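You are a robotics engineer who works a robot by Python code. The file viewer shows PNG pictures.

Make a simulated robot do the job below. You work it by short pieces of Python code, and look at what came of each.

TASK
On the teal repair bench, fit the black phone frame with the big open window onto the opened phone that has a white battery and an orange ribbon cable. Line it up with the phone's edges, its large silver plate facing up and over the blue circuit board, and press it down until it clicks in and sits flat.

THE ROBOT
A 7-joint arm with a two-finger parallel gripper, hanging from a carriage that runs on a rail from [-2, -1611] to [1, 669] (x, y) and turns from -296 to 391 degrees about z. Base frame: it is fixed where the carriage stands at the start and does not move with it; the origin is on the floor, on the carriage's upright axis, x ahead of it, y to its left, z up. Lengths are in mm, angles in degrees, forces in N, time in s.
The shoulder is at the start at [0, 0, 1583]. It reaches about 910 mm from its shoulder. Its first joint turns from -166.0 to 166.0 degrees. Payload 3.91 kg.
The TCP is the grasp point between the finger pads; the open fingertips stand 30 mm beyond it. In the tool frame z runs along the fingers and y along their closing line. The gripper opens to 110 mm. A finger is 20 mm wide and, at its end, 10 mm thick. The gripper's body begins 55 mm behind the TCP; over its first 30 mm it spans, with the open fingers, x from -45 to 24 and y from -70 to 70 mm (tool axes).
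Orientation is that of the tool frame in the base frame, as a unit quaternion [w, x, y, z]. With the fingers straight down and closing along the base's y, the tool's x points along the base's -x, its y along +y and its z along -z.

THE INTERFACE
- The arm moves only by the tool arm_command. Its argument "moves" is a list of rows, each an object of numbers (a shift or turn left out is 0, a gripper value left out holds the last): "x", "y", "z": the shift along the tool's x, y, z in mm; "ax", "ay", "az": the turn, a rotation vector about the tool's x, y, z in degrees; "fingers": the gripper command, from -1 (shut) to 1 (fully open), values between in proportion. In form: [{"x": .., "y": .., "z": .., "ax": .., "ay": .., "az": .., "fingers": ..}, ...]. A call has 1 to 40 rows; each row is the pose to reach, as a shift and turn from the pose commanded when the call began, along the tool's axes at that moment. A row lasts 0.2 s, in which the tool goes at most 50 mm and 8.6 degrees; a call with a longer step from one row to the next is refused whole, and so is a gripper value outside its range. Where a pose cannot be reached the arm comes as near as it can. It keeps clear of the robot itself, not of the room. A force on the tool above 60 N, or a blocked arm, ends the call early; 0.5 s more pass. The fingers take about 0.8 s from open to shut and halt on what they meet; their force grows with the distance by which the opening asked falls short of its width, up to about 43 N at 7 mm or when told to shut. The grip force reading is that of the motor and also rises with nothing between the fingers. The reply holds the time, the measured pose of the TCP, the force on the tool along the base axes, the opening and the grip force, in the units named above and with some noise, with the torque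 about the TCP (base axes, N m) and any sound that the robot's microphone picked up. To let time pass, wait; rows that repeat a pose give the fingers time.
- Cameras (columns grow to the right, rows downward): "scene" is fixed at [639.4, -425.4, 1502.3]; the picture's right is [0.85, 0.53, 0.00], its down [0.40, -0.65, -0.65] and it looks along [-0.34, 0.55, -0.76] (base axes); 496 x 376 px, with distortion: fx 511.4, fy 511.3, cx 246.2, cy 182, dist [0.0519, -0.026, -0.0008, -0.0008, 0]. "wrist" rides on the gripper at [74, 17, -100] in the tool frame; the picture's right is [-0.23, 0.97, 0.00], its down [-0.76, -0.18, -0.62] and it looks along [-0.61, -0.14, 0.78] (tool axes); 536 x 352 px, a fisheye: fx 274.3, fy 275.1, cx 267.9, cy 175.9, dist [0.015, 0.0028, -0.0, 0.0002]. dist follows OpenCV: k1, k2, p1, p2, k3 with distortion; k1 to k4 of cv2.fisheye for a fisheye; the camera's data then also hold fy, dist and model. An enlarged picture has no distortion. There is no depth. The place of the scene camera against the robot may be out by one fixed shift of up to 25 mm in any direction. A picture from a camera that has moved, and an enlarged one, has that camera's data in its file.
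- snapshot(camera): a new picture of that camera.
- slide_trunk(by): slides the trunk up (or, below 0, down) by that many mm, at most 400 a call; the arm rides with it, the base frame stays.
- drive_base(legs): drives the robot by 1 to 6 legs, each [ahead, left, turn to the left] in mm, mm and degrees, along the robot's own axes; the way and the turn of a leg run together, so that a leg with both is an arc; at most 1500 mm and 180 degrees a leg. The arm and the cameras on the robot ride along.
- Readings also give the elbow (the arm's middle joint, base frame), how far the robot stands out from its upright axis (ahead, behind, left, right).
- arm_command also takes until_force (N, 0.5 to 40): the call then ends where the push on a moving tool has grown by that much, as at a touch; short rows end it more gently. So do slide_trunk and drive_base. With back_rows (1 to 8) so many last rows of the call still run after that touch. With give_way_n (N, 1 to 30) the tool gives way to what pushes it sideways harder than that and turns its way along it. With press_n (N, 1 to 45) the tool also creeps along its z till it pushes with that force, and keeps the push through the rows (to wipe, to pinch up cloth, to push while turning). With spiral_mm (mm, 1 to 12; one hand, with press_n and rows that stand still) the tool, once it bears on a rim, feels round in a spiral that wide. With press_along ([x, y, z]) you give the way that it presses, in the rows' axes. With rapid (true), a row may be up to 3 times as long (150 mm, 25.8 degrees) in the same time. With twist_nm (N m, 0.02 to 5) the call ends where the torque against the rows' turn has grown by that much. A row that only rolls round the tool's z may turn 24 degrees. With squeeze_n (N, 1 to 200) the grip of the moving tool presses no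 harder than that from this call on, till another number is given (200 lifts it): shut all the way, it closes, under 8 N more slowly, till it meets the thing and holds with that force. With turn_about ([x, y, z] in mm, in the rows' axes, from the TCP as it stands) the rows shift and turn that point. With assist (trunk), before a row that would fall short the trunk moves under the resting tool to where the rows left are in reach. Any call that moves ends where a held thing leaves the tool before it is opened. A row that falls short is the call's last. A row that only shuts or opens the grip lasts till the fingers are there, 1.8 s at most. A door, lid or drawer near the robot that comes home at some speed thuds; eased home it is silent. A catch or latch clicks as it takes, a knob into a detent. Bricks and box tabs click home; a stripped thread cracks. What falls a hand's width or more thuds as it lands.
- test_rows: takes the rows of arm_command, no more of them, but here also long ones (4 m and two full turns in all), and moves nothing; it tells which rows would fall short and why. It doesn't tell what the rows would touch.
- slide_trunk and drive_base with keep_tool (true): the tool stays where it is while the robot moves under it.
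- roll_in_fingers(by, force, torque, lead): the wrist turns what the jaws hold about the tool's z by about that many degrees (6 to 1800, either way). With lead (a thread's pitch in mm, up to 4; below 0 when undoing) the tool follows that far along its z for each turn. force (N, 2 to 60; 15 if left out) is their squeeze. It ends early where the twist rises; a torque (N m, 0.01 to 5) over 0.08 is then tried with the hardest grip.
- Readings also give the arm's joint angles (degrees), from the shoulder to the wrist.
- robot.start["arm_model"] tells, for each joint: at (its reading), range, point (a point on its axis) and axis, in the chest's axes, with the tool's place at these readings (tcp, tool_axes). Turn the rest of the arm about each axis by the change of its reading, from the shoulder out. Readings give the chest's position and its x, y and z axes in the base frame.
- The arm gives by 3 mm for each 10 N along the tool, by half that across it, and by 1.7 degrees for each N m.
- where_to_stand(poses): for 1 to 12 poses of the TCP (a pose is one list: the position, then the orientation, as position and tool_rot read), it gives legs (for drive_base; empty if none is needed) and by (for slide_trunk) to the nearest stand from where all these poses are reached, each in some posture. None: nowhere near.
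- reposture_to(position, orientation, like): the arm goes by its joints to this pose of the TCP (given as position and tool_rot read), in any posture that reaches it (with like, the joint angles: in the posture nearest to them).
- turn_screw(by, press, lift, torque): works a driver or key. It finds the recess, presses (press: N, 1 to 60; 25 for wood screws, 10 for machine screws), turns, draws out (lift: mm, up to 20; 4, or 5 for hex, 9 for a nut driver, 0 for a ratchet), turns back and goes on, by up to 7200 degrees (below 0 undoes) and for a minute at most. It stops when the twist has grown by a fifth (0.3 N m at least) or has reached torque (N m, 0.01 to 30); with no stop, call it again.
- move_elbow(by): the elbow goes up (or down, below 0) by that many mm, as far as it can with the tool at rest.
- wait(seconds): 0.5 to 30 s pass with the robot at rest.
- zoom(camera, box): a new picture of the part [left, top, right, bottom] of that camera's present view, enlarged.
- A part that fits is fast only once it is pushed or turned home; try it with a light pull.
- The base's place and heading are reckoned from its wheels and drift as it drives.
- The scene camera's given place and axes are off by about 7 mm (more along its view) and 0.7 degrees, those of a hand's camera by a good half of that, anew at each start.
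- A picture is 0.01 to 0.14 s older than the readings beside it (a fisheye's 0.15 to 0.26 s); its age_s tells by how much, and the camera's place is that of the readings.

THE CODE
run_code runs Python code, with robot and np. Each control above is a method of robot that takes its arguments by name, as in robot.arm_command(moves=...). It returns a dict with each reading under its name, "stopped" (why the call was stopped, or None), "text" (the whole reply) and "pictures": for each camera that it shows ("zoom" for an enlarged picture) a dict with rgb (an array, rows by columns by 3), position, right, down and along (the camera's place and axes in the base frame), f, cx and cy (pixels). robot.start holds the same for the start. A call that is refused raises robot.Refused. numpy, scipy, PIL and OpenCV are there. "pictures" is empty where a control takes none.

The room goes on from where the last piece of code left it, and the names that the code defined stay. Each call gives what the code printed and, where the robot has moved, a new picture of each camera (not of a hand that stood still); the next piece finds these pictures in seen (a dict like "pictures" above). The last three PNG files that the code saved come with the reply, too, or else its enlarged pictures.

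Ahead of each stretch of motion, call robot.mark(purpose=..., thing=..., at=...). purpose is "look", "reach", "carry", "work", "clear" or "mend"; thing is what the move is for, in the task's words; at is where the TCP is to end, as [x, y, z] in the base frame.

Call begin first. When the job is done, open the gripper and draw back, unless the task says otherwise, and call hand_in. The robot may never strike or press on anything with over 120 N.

Request:
begin()

```text
The code runs in /workdir/runs/start0.
time_s: 0.0
position: [315.8, -256.0, 984.9]
tool_rot: [0.0, 0.0, 1.0, 0.0]
contact_force: [-0.2, 0.6, -0.2]
moment: [-0.02, -0.02, 0.03]
grip_width: 109.9
gripper_force: 0.1
joint angles: [37.4, 4.2, 1.9, 85.2, -0.1, -89.3, -39.3]
elbow: [46.2, -39.5, 1229.7]
trunk travel left (down, up): [-506.0, 74.0]
robot x, y, heading: [-1.5, 3.5, 0.0]
stands out: [370.0, 99.0, 110.0, 327.0]
chest position: [-0.3, 0.2, 1583.4]
chest axes: [[1.0, 0.0, 0.0], [0.0, 1.0, 0.0], [0.0, 0.0, 1.0]]
at 0 s; pictures: scene, wrist
```

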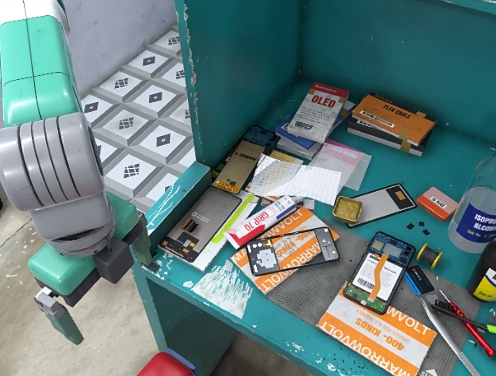

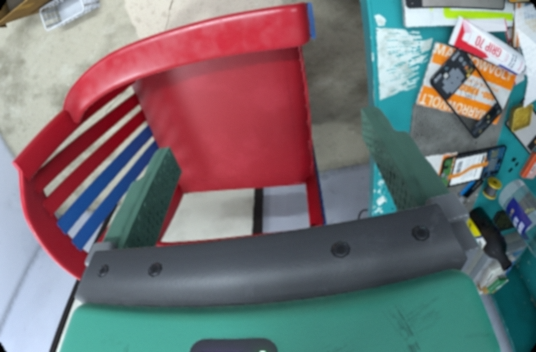

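```python
import numpy as np, cv2
from PIL import Image
print(robot.start.keys())
for k,v in robot.start['pictures'].items():
    print(k,{a:b for a,b in v.items() if a!='rgb'})
print(robot.start['arm_model'])
z1=robot.zoom(camera='scene',box=[230,200,440,340])
z2=robot.zoom(camera='scene',box=[240,210,345,290])
z3=robot.zoom(camera='scene',box=[325,225,435,315])
for z in (z1,z2,z3):
    print({a:b for a,b in z['pictures']['zoom'].items() if a!='rgb'}, z['pictures']['zoom']['rgb'].shape)
```

```text
dict_keys(['stopped', 'text', 'time_s', 'position', 'tool_rot', 'contact_force', 'moment', 'grip_width', 'gripper_force', 'joint angles', 'elbow', 'trunk travel left (down, up)', 'robot x, y, heading', 'stands out', 'chest position', 'chest axes', 'pictures', 'arm_model'])
scene {'position': array([ 639.4, -425.4, 1502.3]), 'right': array([0.8502, 0.5265, 0.    ]), 'down': array([ 0.4015, -0.6484, -0.6468]), 'along': array([-0.3406,  0.5499, -0.7626]), 'f': 511.4, 'cx': 246.2, 'cy': 182.0, 'fy': 511.3, 'dist': array([ 0.0519, -0.026 , -0.0008, -0.0008,  0.    ]), 'model': 'radial', 'age_s': 0.091}
wrist {'position': array([ 241.8, -239.4, 1085.7]), 'right': array([2.257e-01, 9.741e-01, 7.000e-04]), 'down': array([ 0.7613, -0.1769,  0.6237]), 'along': array([ 0.6078, -0.1403, -0.7817]), 'f': 274.3, 'cx': 267.9, 'cy': 175.9, 'fy': 275.1, 'dist': array([ 0.015 ,  0.0028, -0.    ,  0.0002]), 'model': 'fisheye', 'age_s': 0.249}
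{'at': [37.36, 4.19, 1.92, 85.16, -0.14, -89.35, -39.27], 'range': [[-164.0, 164.0], [-66.0, 124.0], [-147.0, 147.0], [2.0, 147.0], [-164.0, 164.0], [-115.0, 115.0], [-172.0, 172.0]], 'point': [[0.0, 0.0, 102.8], [0.0, 0.0, 0.0], [6.2, -4.7, -106.4], [49.6, -39.5, -351.9], [134.6, -108.9, -390.7], [315.9, -257.1, -393.3], [315.9, -257.1, -463.3]], 'axis': [[0.0, 0.0, -1.0], [-0.6069, -0.7948, 0.0], [0.058, -0.0443, -0.9973], [-0.633, -0.7741, -0.0024], [0.7741, -0.633, -0.0114], [-0.633, -0.7741, 0.0], [0.0, 0.0, -1.0]], 'slides': [False, False, False, False, False, False, False], 'tcp': [315.9, -257.1, -598.3], 'tool_axes': [[-1.0, 0.0, 0.0], [0.0, 1.0, 0.0], [0.0, 0.0, -1.0]]}
{'position': array([ 639.4, -425.4, 1502.3]), 'right': array([0.8502, 0.5265, 0.    ]), 'down': array([ 0.4015, -0.6484, -0.6468]), 'along': array([-0.3406,  0.5499, -0.7626]), 'f': 1214.6, 'cx': 38.3, 'cy': -20.8, 'age_s': 0.091} (375, 496, 3)
{'position': array([ 639.4, -425.4, 1502.3]), 'right': array([0.8502, 0.5265, 0.    ]), 'down': array([ 0.4015, -0.6484, -0.6468]), 'along': array([-0.3406,  0.5499, -0.7626]), 'f': 2401.5, 'cx': 30.8, 'cy': -131.4, 'age_s': 0.091} (375, 496, 3)
{'position': array([ 639.4, -425.4, 1502.3]), 'right': array([0.8502, 0.5265, 0.    ]), 'down': array([ 0.4015, -0.6484, -0.6468]), 'along': array([-0.3406,  0.5499, -0.7626]), 'f': 2138.1, 'cx': -308.8, 'cy': -179.1, 'age_s': 0.091} (375, 496, 3)
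at 0 s; pictures: 002_zoom.png, 003_zoom.png, 004_zoom.png
```

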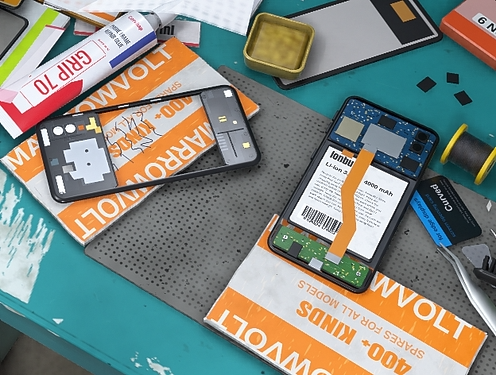

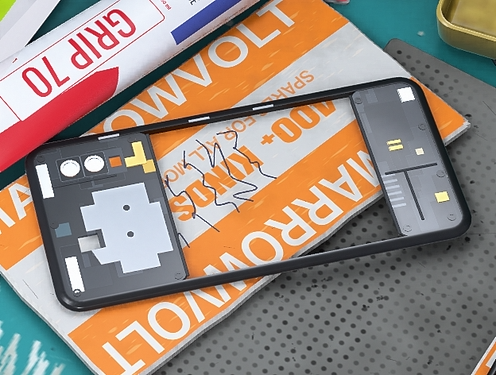

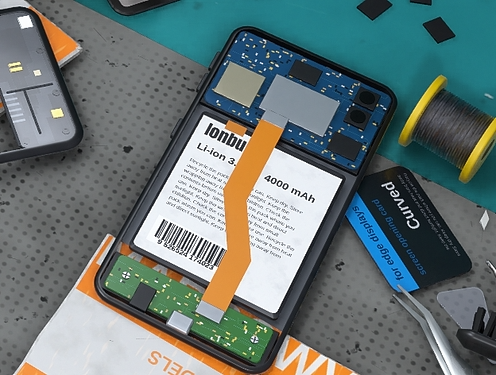

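```python
w1=robot.zoom(camera='wrist',box=[410,30,536,200])
w2=robot.zoom(camera='wrist',box=[420,40,520,145])
z0=robot.zoom(camera='scene',box=[120,60,496,376])
for z in (w1,w2,z0):
    print({a:b for a,b in z['pictures']['zoom'].items() if a!='rgb'}, z['pictures']['zoom']['rgb'].shape)
```

```text
{'position': array([ 241.8, -239.4, 1085.7]), 'right': array([2.257e-01, 9.741e-01, 7.000e-04]), 'down': array([ 0.7613, -0.1769,  0.6237]), 'along': array([ 0.6078, -0.1403, -0.7817]), 'f': 483.7, 'cx': -275.3, 'cy': 456.6, 'age_s': 0.249} (536, 536, 3)
{'position': array([ 241.8, -239.4, 1085.7]), 'right': array([2.257e-01, 9.741e-01, 7.000e-04]), 'down': array([ 0.7613, -0.1769,  0.6237]), 'along': array([ 0.6078, -0.1403, -0.7817]), 'f': 647.4, 'cx': -400.7, 'cy': 560.1, 'age_s': 0.249} (536, 536, 3)
{'position': array([ 639.4, -425.4, 1502.3]), 'right': array([0.8502, 0.5265, 0.    ]), 'down': array([ 0.4015, -0.6484, -0.6468]), 'along': array([-0.3406,  0.5499, -0.7626]), 'f': 610.2, 'cx': 190.5, 'cy': 145.0, 'age_s': 0.091} (375, 496, 3)
at 0 s; pictures: 005_zoom.png, 006_zoom.png, 007_zoom.png
```

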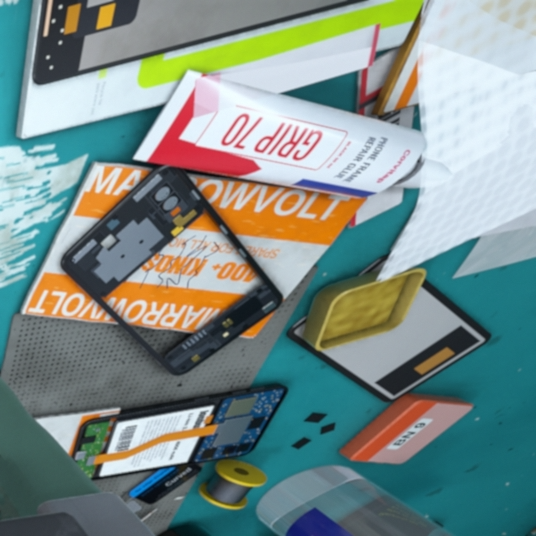

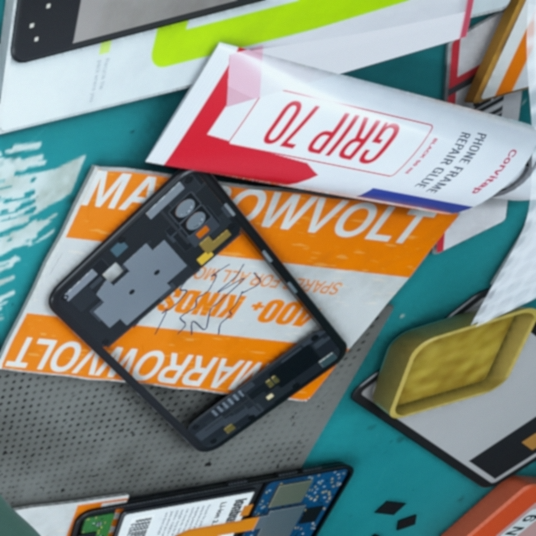

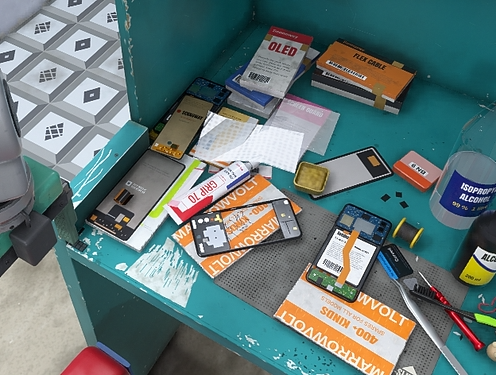

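```python
def P(z): 
    p=z['pictures']; return p['zoom'] if 'zoom' in p else list(p.values())[0]
def ray(c,u,v):
    if 'dist' in c and c.get('model')=='fisheye':
        K=np.array([[c['f'],0,c['cx']],[0,c['fy'],c['cy']],[0,0,1]])
        x,y=cv2.fisheye.undistortPoints(np.array([[[u,v]]],float),K,np.array(c['dist'],float))[0,0]
    elif 'dist' in c:
        K=np.array([[c['f'],0,c['cx']],[0,c['fy'],c['cy']],[0,0,1]])
        x,y=cv2.undistortPoints(np.array([[[u,v]]],float),K,np.array(c['dist'],float))[0,0]
    else:
        x=(u-c['cx'])/c['f'];y=(v-c['cy'])/c['f']
    d=x*np.array(c['right'])+y*np.array(c['down'])+np.array(c['along'])
    return np.array(c['position'],float),d/np.linalg.norm(d)
def tri(rs):
    A=np.zeros((3,3));b=np.zeros(3)
    for o,d in rs:
        M=np.eye(3)-np.outer(d,d);A+=M;b+=M@o
    p=np.linalg.solve(A,b)
    return p,[np.linalg.norm(np.cross(p-o,d)) for o,d in rs]
def onz(c,u,v,z):
    o,d=ray(c,u,v);return o+d*(z-o[2])/d[2]
def proj(c,p):
    q=np.array(p,float)-np.array(c['position'])
    R=np.array([c['right'],c['down'],c['along']])
    q=np.atleast_2d(q)@R.T
    if 'dist' in c:
        K=np.array([[c['f'],0,c['cx']],[0,c['fy'],c['cy']],[0,0,1]])
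        if c.get('model')=='fisheye':
            return cv2.fisheye.projectPoints(q.reshape(-1,1,3),np.zeros(3),np.zeros(3),K,np.array(c['dist'],float))[0].reshape(-1,2)
        return cv2.projectPoints(q.reshape(-1,1,3),np.zeros(3),np.zeros(3),K,np.array(c['dist'],float))[0].reshape(-1,2)
    return np.c_[q[:,0]/q[:,2]*c['f']+c['cx'],q[:,1]/q[:,2]*c['f']+c['cy']]
np.set_printoptions(precision=2,suppress=True)
pairs={'lens1':(P(z2),(69,168),P(w2),(185,208)),
'lens2':(P(z2),(94,163),P(w2),(196,220)),
'hole':(P(z2),(91,243),P(w2),(113,272)),
'yel':(P(z2),(442,197),P(w2),(229,428)),
'yel2':(P(z2),(395,145),P(w2),(272,381)),
'sq1':(P(z1),(426,84),P(w1),(316,417)),
'sq2':(P(z1),(452,77),P(w1),(328,428)),
'sq3':(P(z1),(462,97),P(w1),(301,443)),
'chip':(P(z3),(239,84),P(w1),(239,407)),
}
for k,(c1,a,c2,b) in pairs.items():
    print(k,*tri([ray(c1,*a),ray(c2,*b)]))
```

```text
lens1 [375.77  32.45 709.16] [np.float64(7.839654017441593), np.float64(7.839654017441705)]
lens2 [383.02  39.36 709.7 ] [np.float64(7.88189547946561), np.float64(7.8818954794656655)]
hole [401.3    6.73 708.09] [np.float64(6.39967726053863), np.float64(6.399677260538632)]
yel [508.71  87.6  723.33] [np.float64(7.202185956925689), np.float64(7.202185956925726)]
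yel2 [482.05 101.42 721.81] [np.float64(7.986647796446059), np.float64(7.986647796446091)]
sq1 [603.26 219.61 717.4 ] [np.float64(8.332042999980905), np.float64(8.332042999980999)]
sq2 [618.61 235.69 718.53] [np.float64(7.974142883269429), np.float64(7.974142883269608)]
sq3 [632.16 220.17 719.08] [np.float64(7.467045770009668), np.float64(7.467045770009803)]
chip [569.34 141.71 724.29] [np.float64(6.9467173973246), np.float64(6.94671739732469)]
at 0 s; pictures: none, as the robot has not moved
```

```python
def ortho(c,x0,x1,y0,y1,z,s=4,grid=20,interp=cv2.INTER_CUBIC):
    xs=np.arange(x0,x1,1/s);ys=np.arange(y1,y0,-1/s)
    X,Y=np.meshgrid(xs,ys)
    uv=proj(c,np.c_[X.ravel(),Y.ravel(),np.full(X.size,z)]).astype(np.float32)
    im=cv2.remap(np.ascontiguousarray(c['rgb']),uv[:,0].reshape(X.shape),uv[:,1].reshape(X.shape),interp)
    if grid:
        for x in range(int(np.ceil(x0/grid))*grid,int(x1),grid):
            u=int((x-x0)*s);cv2.line(im,(u,0),(u,8),(255,255,0),1);cv2.putText(im,str(x),(u-12,20),0,0.35,(255,255,0),1)
        for y in range(int(np.ceil(y0/grid))*grid,int(y1),grid):
            v=int((y1-y)*s);cv2.line(im,(0,v),(8,v),(255,255,0),1);cv2.putText(im,str(y),(10,v+4),0,0.35,(255,255,0),1)
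    return im
def save(im,n): Image.fromarray(im).save(n)
save(ortho(P(z1),330,720,-80,260,720,s=2.5),'a.png')
save(ortho(P(z2),350,550,-30,160,720,s=5),'b.png')
save(ortho(P(z3),510,690,0,200,720,s=5),'c.png')
```

```text
at 0 s; pictures: a.png, b.png, c.png
```

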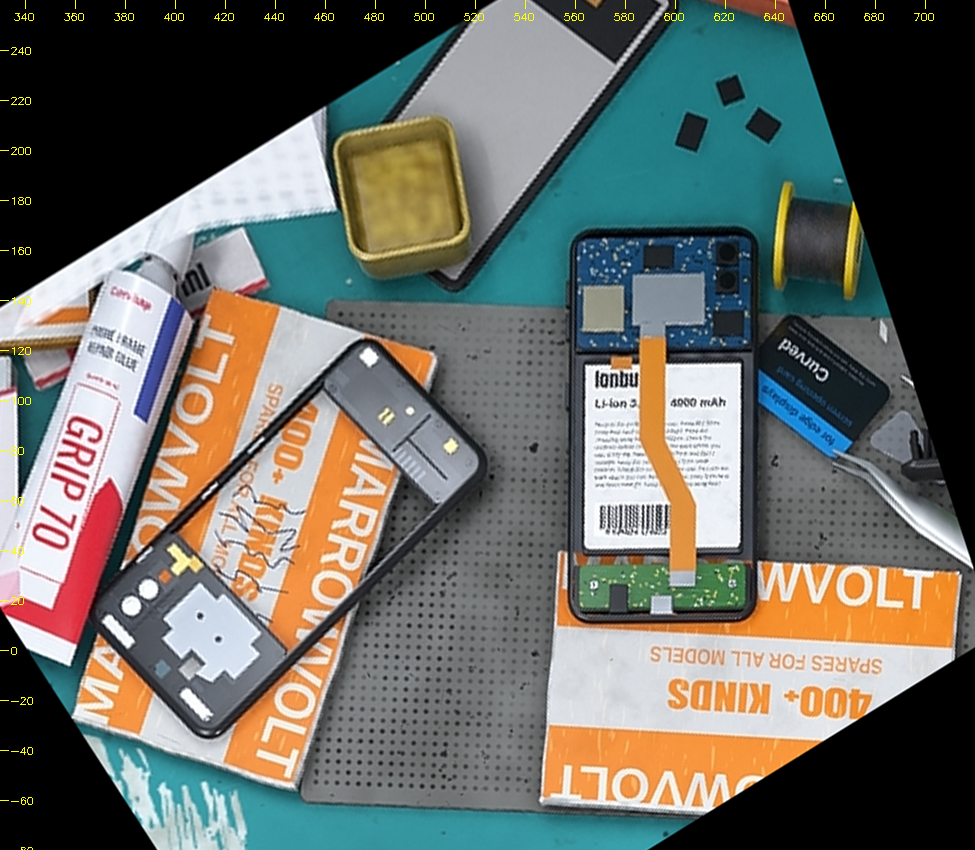

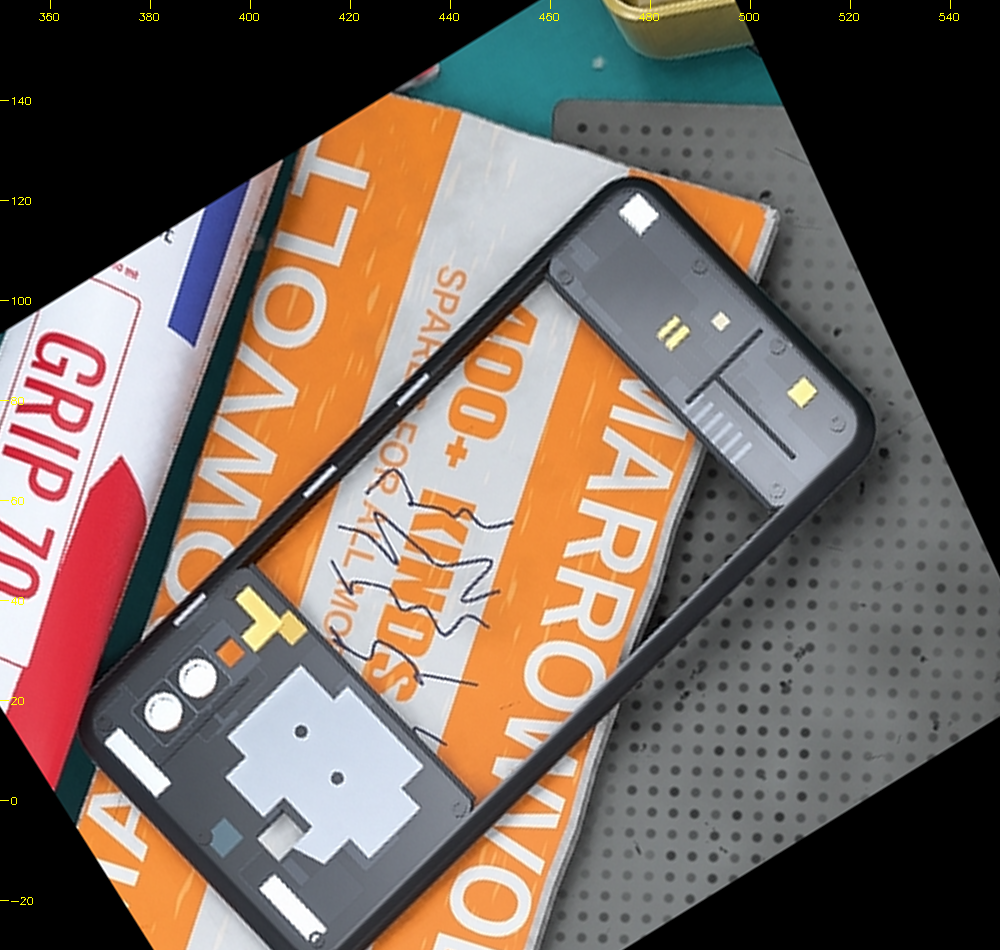

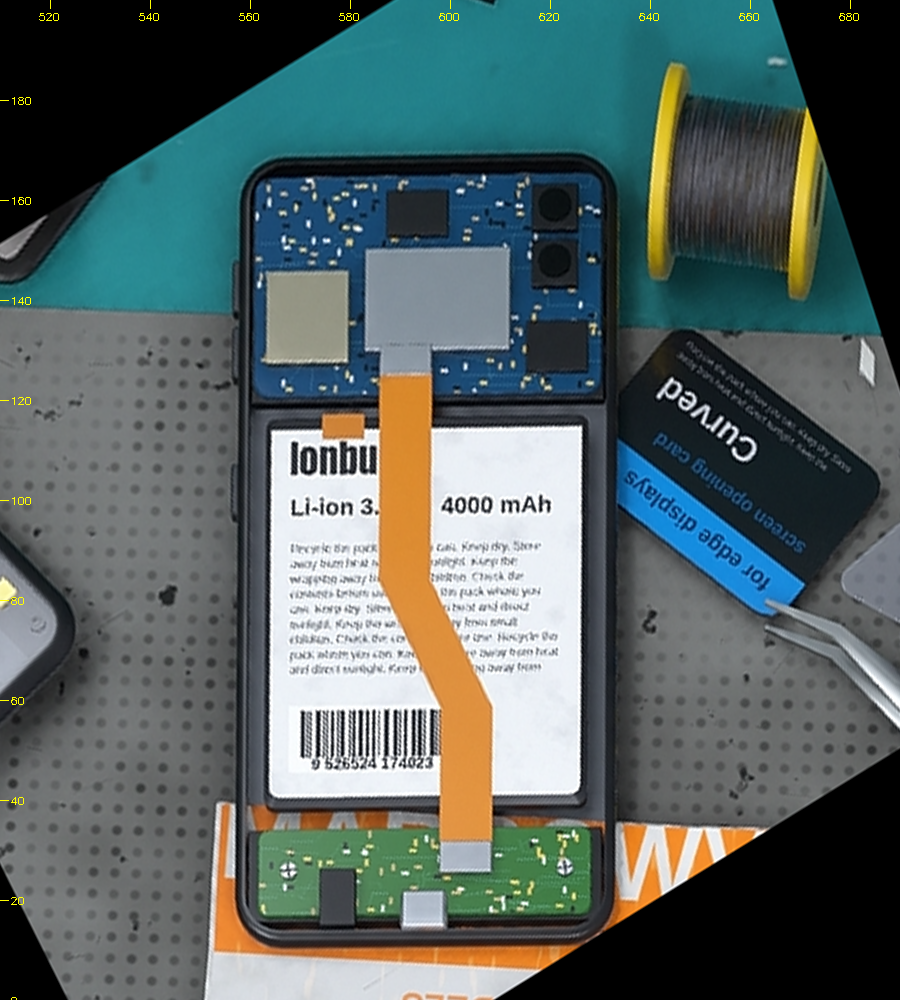

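```python
sc=robot.start['pictures']['scene']
for n,uv in {'panel front bottom':(210,172),'panel back bottom':(299,80),'back right':(496,150),'front left':(143,272),'front edge':(330,376),'bottle':(470,245)}.items():
    print(n,onz(sc,*uv,715))
for z in (740,760,780): print('lip',z,onz(sc,197,163,z),onz(sc,210,168,z),onz(sc,135,225,z))
for z in (900,1000,1050,1100,1150,1200): print(z,onz(sc,175,0,z),onz(sc,186,0,z),onz(sc,385,0,z),onz(sc,496,32,z))
s0=robot.snapshot(camera='scene')
save(cv2.resize(P(s0)['rgb'],None,fx=2.5,fy=2.5,interpolation=cv2.INTER_CUBIC),'a.png')
from scipy.spatial.transform import Rotation as Rot
def Rdown(yaw):
    # yaw: turn about base z of the start orientation
    return Rot.from_euler('z',yaw,degrees=True).as_matrix()@np.diag([-1.,1,-1])
def quat(R):
    q=Rot.from_matrix(R).as_quat();return [float(q[3]),float(q[0]),float(q[1]),float(q[2])]
def Rq(q): return Rot.from_quat([q[1],q[2],q[3],q[0]]).as_matrix()
for yg in (45,-135):
    yp=yg-135
    poses=[[446,45,745]+quat(Rdown(yg)),[446,45,850]+quat(Rdown(yg)),[596,90,750]+quat(Rdown(yp)),[596,150,750]+quat(Rdown(yp)),[596,90,850]+quat(Rdown(yp))]
    print(yg,robot.where_to_stand(poses=poses)['text'])
```

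```text
panel front bottom [210.45 126.08 715.  ]
panel back bottom [225.98 485.06 715.  ]
back right [689.36 494.79 715.  ]
front left [ 243.03 -128.57  715.  ]
front edge [ 599.62 -119.3   715.  ]
bottle [711.94 228.51 715.  ]
lip 740 [188.13 114.76 740.  ] [218.05 117.38 740.  ] [181.  -69.5 740. ]
lip 760 [199.97 100.59 760.  ] [229.1  103.14 760.  ] [193.03 -78.84 760.  ]
lip 780 [211.81  86.42 780.  ] [240.15  88.9  780.  ] [205.06 -88.17 780.  ]
900 [-36.8 370.8 900. ] [-16.49 383.62 900.  ] [353.93 611.25 900.  ] [590.48 612.   900.  ]
1000 [  75.47  238.61 1000.  ] [  92.4  249.3 1000. ] [ 401.33  439.13 1000.  ] [ 598.6   439.76 1000.  ]
1050 [ 131.61  172.51 1050.  ] [ 146.85  182.14 1050.  ] [ 425.03  353.08 1050.  ] [ 602.66  353.64 1050.  ]
1100 [ 187.74  106.41 1100.  ] [ 201.3   114.98 1100.  ] [ 448.73  267.02 1100.  ] [ 606.72  267.52 1100.  ]
1150 [ 243.88   40.32 1150.  ] [ 255.75   47.82 1150.  ] [ 472.42  180.96 1150.  ] [ 610.78  181.4  1150.  ]
1200 [ 300.01  -25.78 1200.  ] [ 310.2   -19.35 1200.  ] [ 496.12   94.9  1200.  ] [ 614.85   95.28 1200.  ]
45 legs: []
by: -500.0
-135 legs: []
by: -500.0
at 0 s; pictures: scene, wrist, a.png
```

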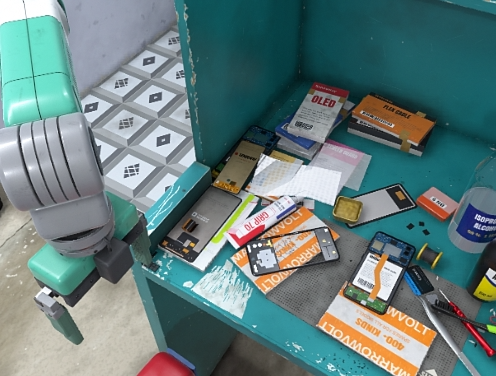

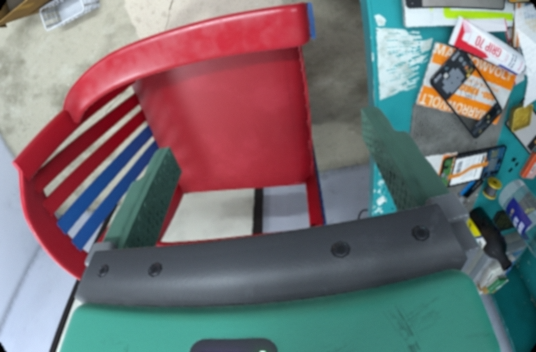

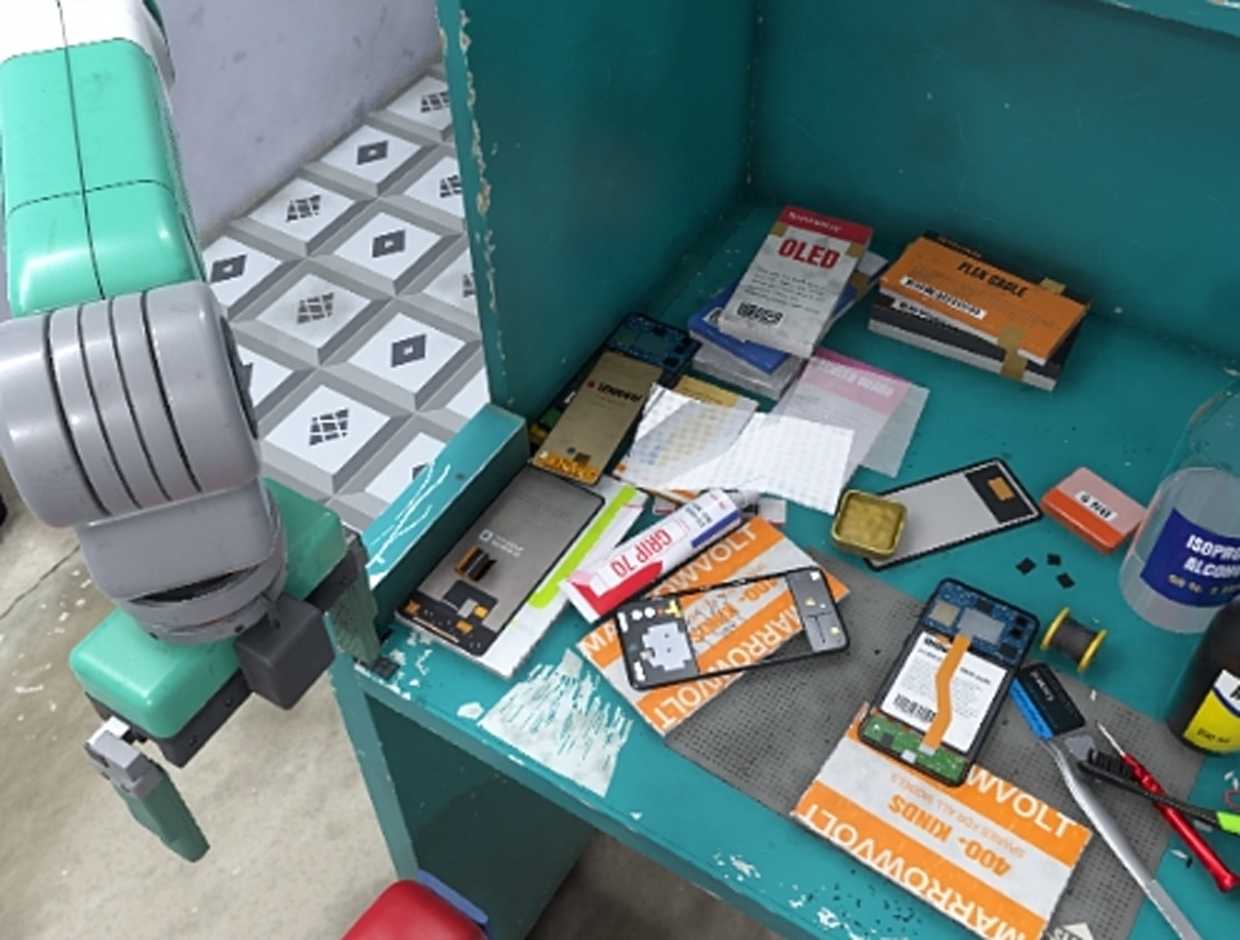

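```python
ZS={}
for n,b in {'f1':[238,228,304,278],'f2':[285,220,351,270],'p1':[358,226,424,276],'p2':[335,268,401,318]}.items():
    ZS[n]=P(robot.zoom(camera='scene',box=b))
up=lambda im,s=2:cv2.resize(im,None,fx=s,fy=s,interpolation=cv2.INTER_CUBIC)
save(up(np.hstack([ZS['f1']['rgb'],ZS['f2']['rgb']]),1.6),'a.png')
save(up(np.hstack([ZS['p1']['rgb'],ZS['p2']['rgb']]),1.6),'b.png')
w0=P(robot.snapshot(camera='wrist'))
save(up(w0['rgb'],2.5),'c.png')
```

```text
at 0 s; pictures: a.png, b.png, c.png
```

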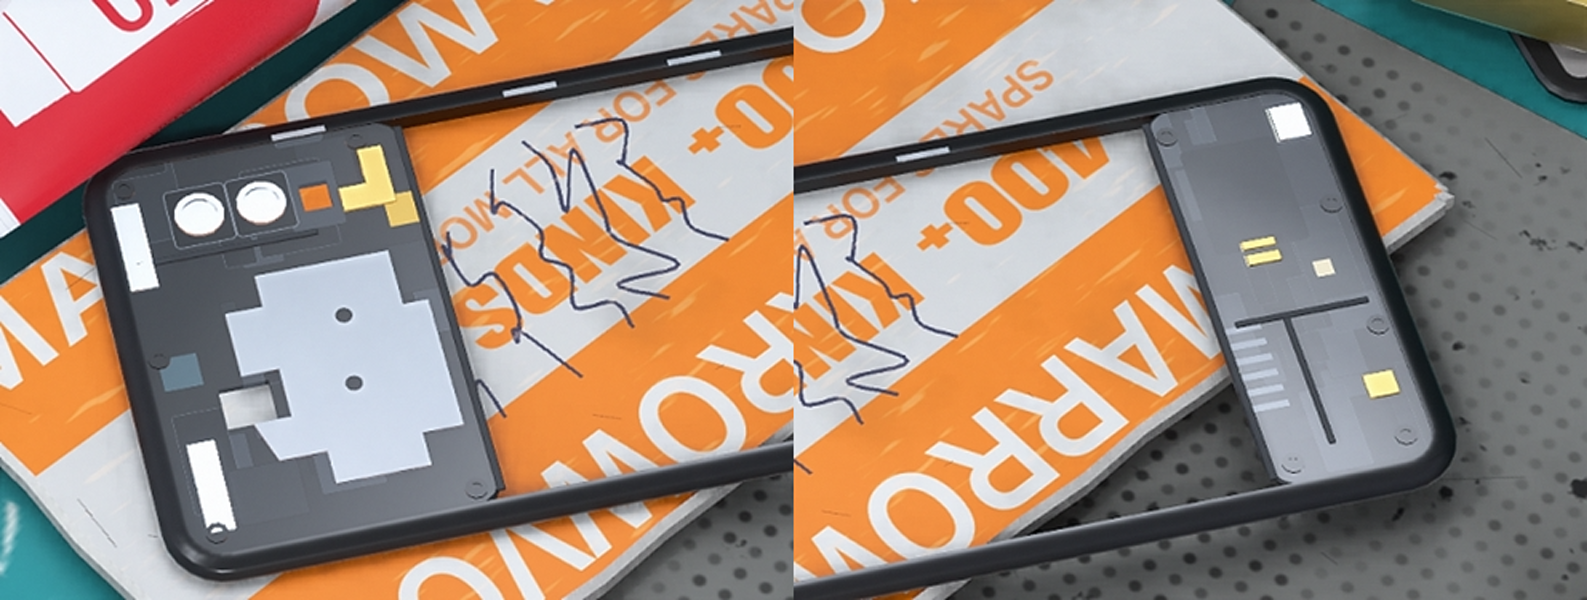

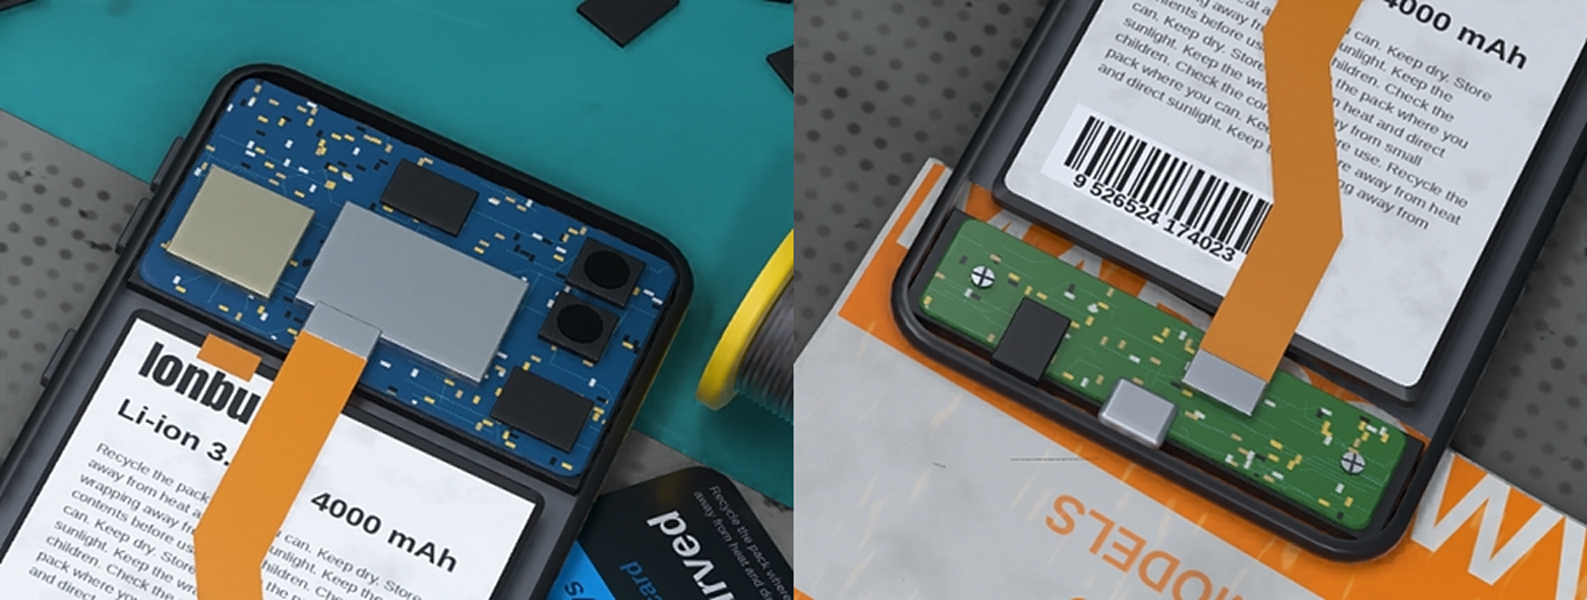

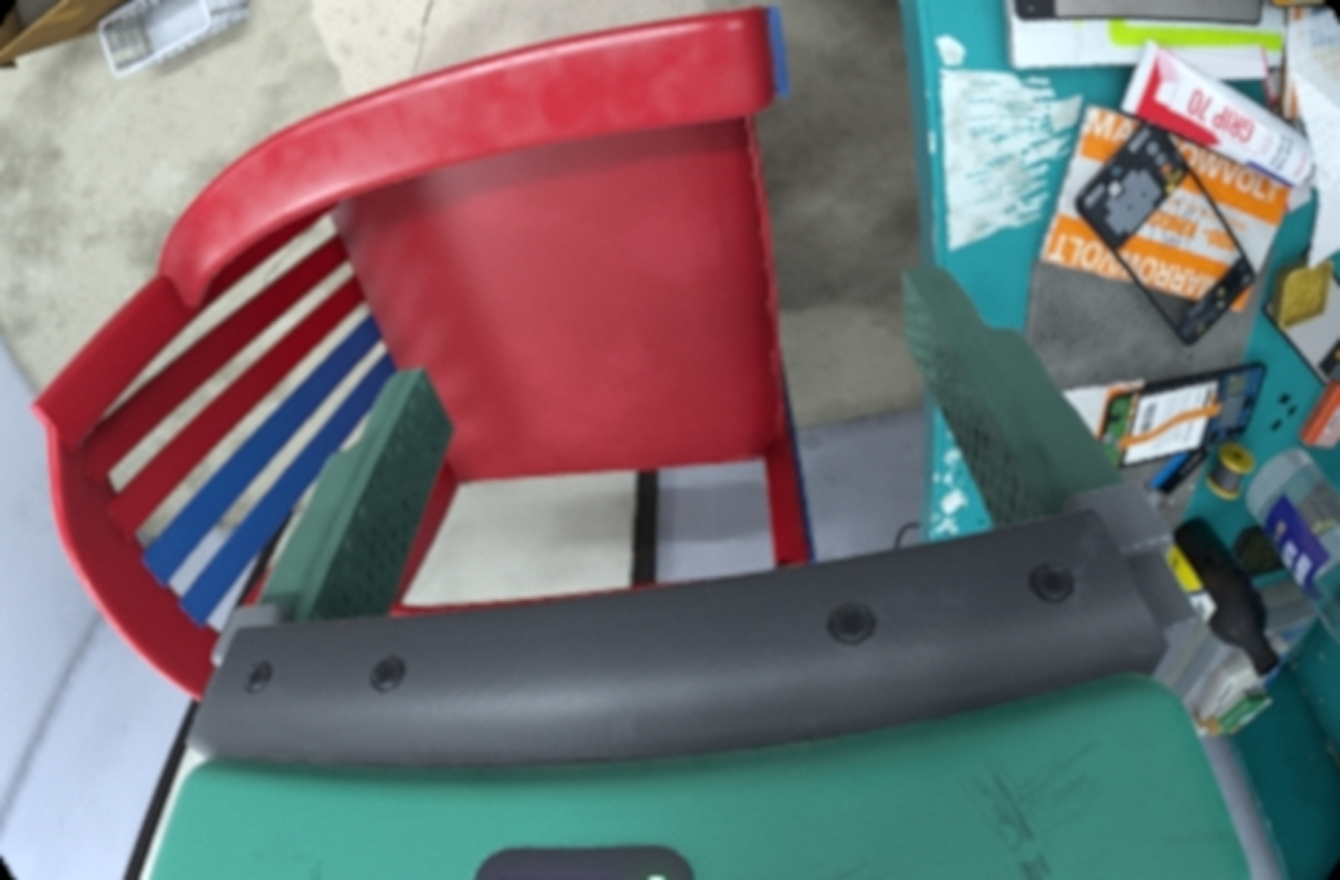

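```python
from scipy.spatial.transform import Slerp
last=None
def show(r):
    global last
    last=r
    print(r['text'])
def pose(r=None):
    r=r or last
    return np.array(r['position'],float),Rq(r['tool_rot'])
def rows_for(p0,R0,path,fingers=None):
    rows=[]
    for i,(p,R) in enumerate(path):
        d=R0.T@(np.array(p,float)-p0); rv=Rot.from_matrix(R0.T@R).as_rotvec(degrees=True)
        row=dict(x=float(d[0]),y=float(d[1]),z=float(d[2]),ax=float(rv[0]),ay=float(rv[1]),az=float(rv[2]))
        if fingers is not None: row['fingers']=float(fingers[i] if hasattr(fingers,'__len__') else fingers)
        rows.append(row)
    return rows
def line(p0,R0,p1,R1,step=30,astep=6,ease=True,n=None):
    p1=np.array(p1,float)
    ang=np.degrees(Rot.from_matrix(R0.T@R1).magnitude())
    k=1.4 if ease else 1
    n=n or max(1,int(np.ceil(k*max(np.linalg.norm(p1-p0)/step,ang/astep))))
    sl=Slerp([0,1],Rot.from_matrix([R0,R1]))
    out=[]
    for i in range(1,n+1):
        t=i/n
        if ease: t=0.25*t+0.75*(3*t*t-2*t**3)
        t=min(t,1.0)
        out.append((p0+(p1-p0)*t,sl(t).as_matrix()))
    return out
fw=lambda w: w/55.-1
robot.mark(purpose='reach',thing='black phone frame',at=[428,32,835])
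r=robot.drive_base(legs=[[0,-100,0]],keep_tool=True);show(r)
r=robot.slide_trunk(by=-110);show(r)
p0,R0=pose()
rows=rows_for(p0,R0,line(p0,R0,[428,32,835],Rdown(44),step=40,astep=7))
print(robot.test_rows(moves=rows)['text'])
```

```text
time_s: 2.6
position: [316.3, -254.1, 984.3]
tool_rot: [0.0, 0.001, 1.0, 0.0]
contact_force: [0.3, 0.2, 1.0]
moment: [-0.02, -0.02, -0.01]
grip_width: 109.9
gripper_force: 0.1
joint angles: [30.6, -4.7, -3.9, 95.0, -0.3, -90.3, -26.8]
elbow: [9.4, -98.2, 1225.8]
trunk travel left (down, up): [-506.0, 74.0]
robot x, y, heading: [0.9, -96.5, -0.4]
stands out: [368.0, 97.0, 110.0, 227.0]
chest position: [-0.3, -95.7, 1583.4]
chest axes: [[1.0, -0.0017, 0.0], [0.0017, 1.0, 0.0], [0.0, 0.0, 1.0]]
time_s: 4.5
position: [316.4, -254.6, 875.3]
tool_rot: [0.0, 0.001, 1.0, 0.0]
contact_force: [1.5, -1.1, -0.2]
moment: [0.03, -0.01, 0.01]
grip_width: 109.9
gripper_force: 0.2
joint angles: [31.6, -4.7, -4.8, 95.1, -0.4, -90.4, -26.9]
elbow: [9.5, -99.8, 1117.8]
trunk travel left (down, up): [-396.0, 184.0]
robot x, y, heading: [0.9, -96.6, -0.4]
stands out: [368.0, 98.0, 110.0, 227.0]
chest position: [0.3, -96.3, 1471.4]
chest axes: [[1.0, -0.0017, 0.0], [0.0017, 1.0, 0.0], [0.0, 0.0, 1.0]]
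every row is in reach
at 5 s; pictures: scene, wrist
```

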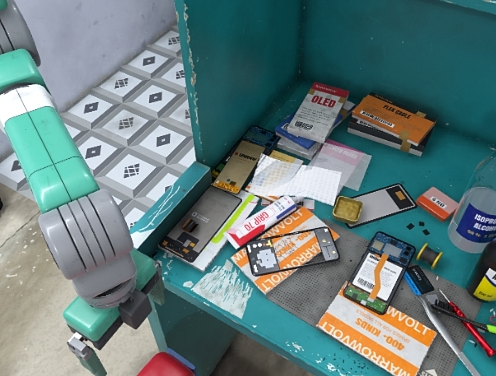

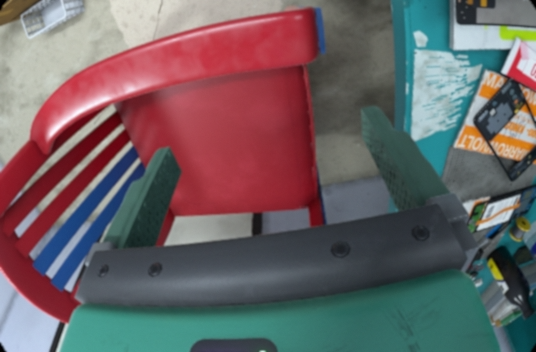

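```python
V={}
V['pre']=dict(pose=pose(),full=seen['wrist'],z=[P(robot.zoom(camera='wrist',box=[440,55,536,190]))],scene=seen['scene'])
p0,R0=pose()
path=line(p0,R0,[428,32,835],Rdown(44),step=40,astep=7)
r=robot.arm_command(moves=rows_for(p0,R0,path,fw(96)));show(r)
```

```text
time_s: 7.2
position: [426.9, 32.8, 834.6]
tool_rot: [0.0, -0.374, 0.928, -0.002]
contact_force: [-1.0, -0.2, 0.0]
moment: [0.02, 0.0, 0.0]
grip_width: 96.3
gripper_force: 0.2
joint angles: [3.9, 13.6, -27.6, 67.9, 6.1, -80.2, -22.0]
elbow: [116.2, -90.0, 1133.2]
joints allow a turn about the tool's z of: [200.0, -190.0]
trunk travel left (down, up): [-396.0, 184.0]
robot x, y, heading: [0.9, -96.6, -0.4]
stands out: [484.0, 94.0, 186.0, 94.0]
chest position: [0.3, -96.4, 1471.4]
chest axes: [[1.0, -0.0018, 0.0], [0.0018, 1.0, -0.0001], [0.0, 0.0001, 1.0]]
at 7 s; pictures: scene, wrist, 021_zoom.png
```

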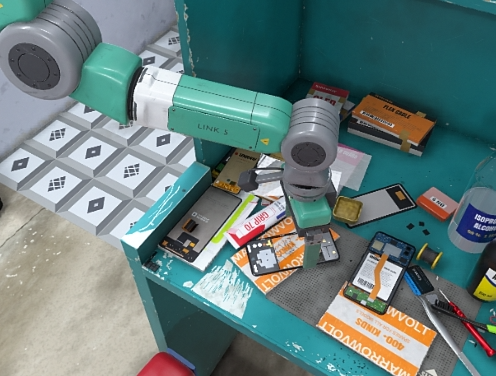

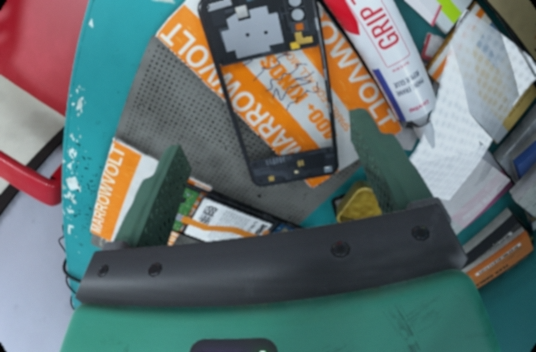

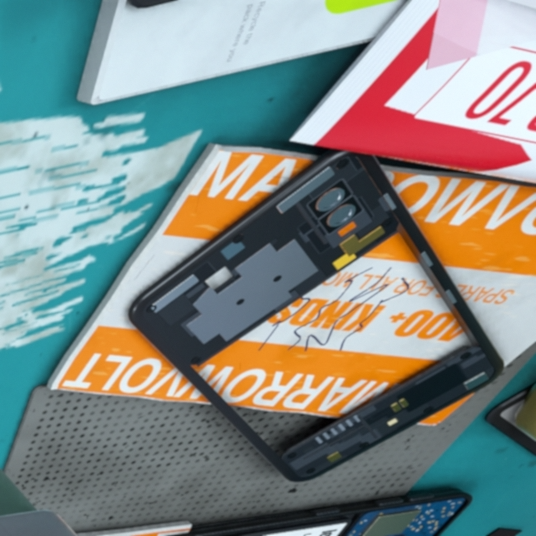

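```python
def grab(name,boxes,cam='wrist'):
    zs=[];ps=[]
    for b in boxes:
        z=robot.zoom(camera=cam,box=b); zs.append(P(z))
    V[name]=dict(pose=pose(),z=zs,full=P(robot.snapshot(camera=cam)),width=last['grip_width'])
    return zs
zs=grab('h1',[[180,0,360,118],[205,90,375,202],[130,85,420,215],[60,0,460,260]])
for z in zs: print({a:b for a,b in z.items() if a!='rgb'}, z['rgb'].shape)
save(up(zs[0]['rgb']),'a.png');save(up(zs[1]['rgb']),'b.png');save(up(zs[2]['rgb']),'c.png')
```

```text
{'position': array([362.4,  -5.9, 934.4]), 'right': array([-0.51,  0.86, -0.  ]), 'down': array([0.67, 0.4 , 0.62]), 'along': array([ 0.54,  0.31, -0.78]), 'f': 679.1, 'cx': 261.0, 'cy': 602.0, 'age_s': 0.251} (536, 536, 3)
{'position': array([362.4,  -5.9, 934.4]), 'right': array([-0.51,  0.86, -0.  ]), 'down': array([0.67, 0.4 , 0.62]), 'along': array([ 0.54,  0.31, -0.78]), 'f': 805.1, 'cx': 193.9, 'cy': 364.1, 'age_s': 0.251} (536, 536, 3)
{'position': array([362.4,  -5.9, 934.4]), 'right': array([-0.51,  0.86, -0.  ]), 'down': array([0.67, 0.4 , 0.62]), 'along': array([ 0.54,  0.31, -0.78]), 'f': 442.7, 'cx': 252.0, 'cy': 317.2, 'age_s': 0.251} (536, 536, 3)
{'position': array([362.4,  -5.9, 934.4]), 'right': array([-0.51,  0.86, -0.  ]), 'down': array([0.67, 0.4 , 0.62]), 'along': array([ 0.54,  0.31, -0.78]), 'f': 252.1, 'cx': 284.0, 'cy': 338.3, 'age_s': 0.251} (536, 536, 3)
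at 7 s; pictures: a.png, b.png, c.png
```

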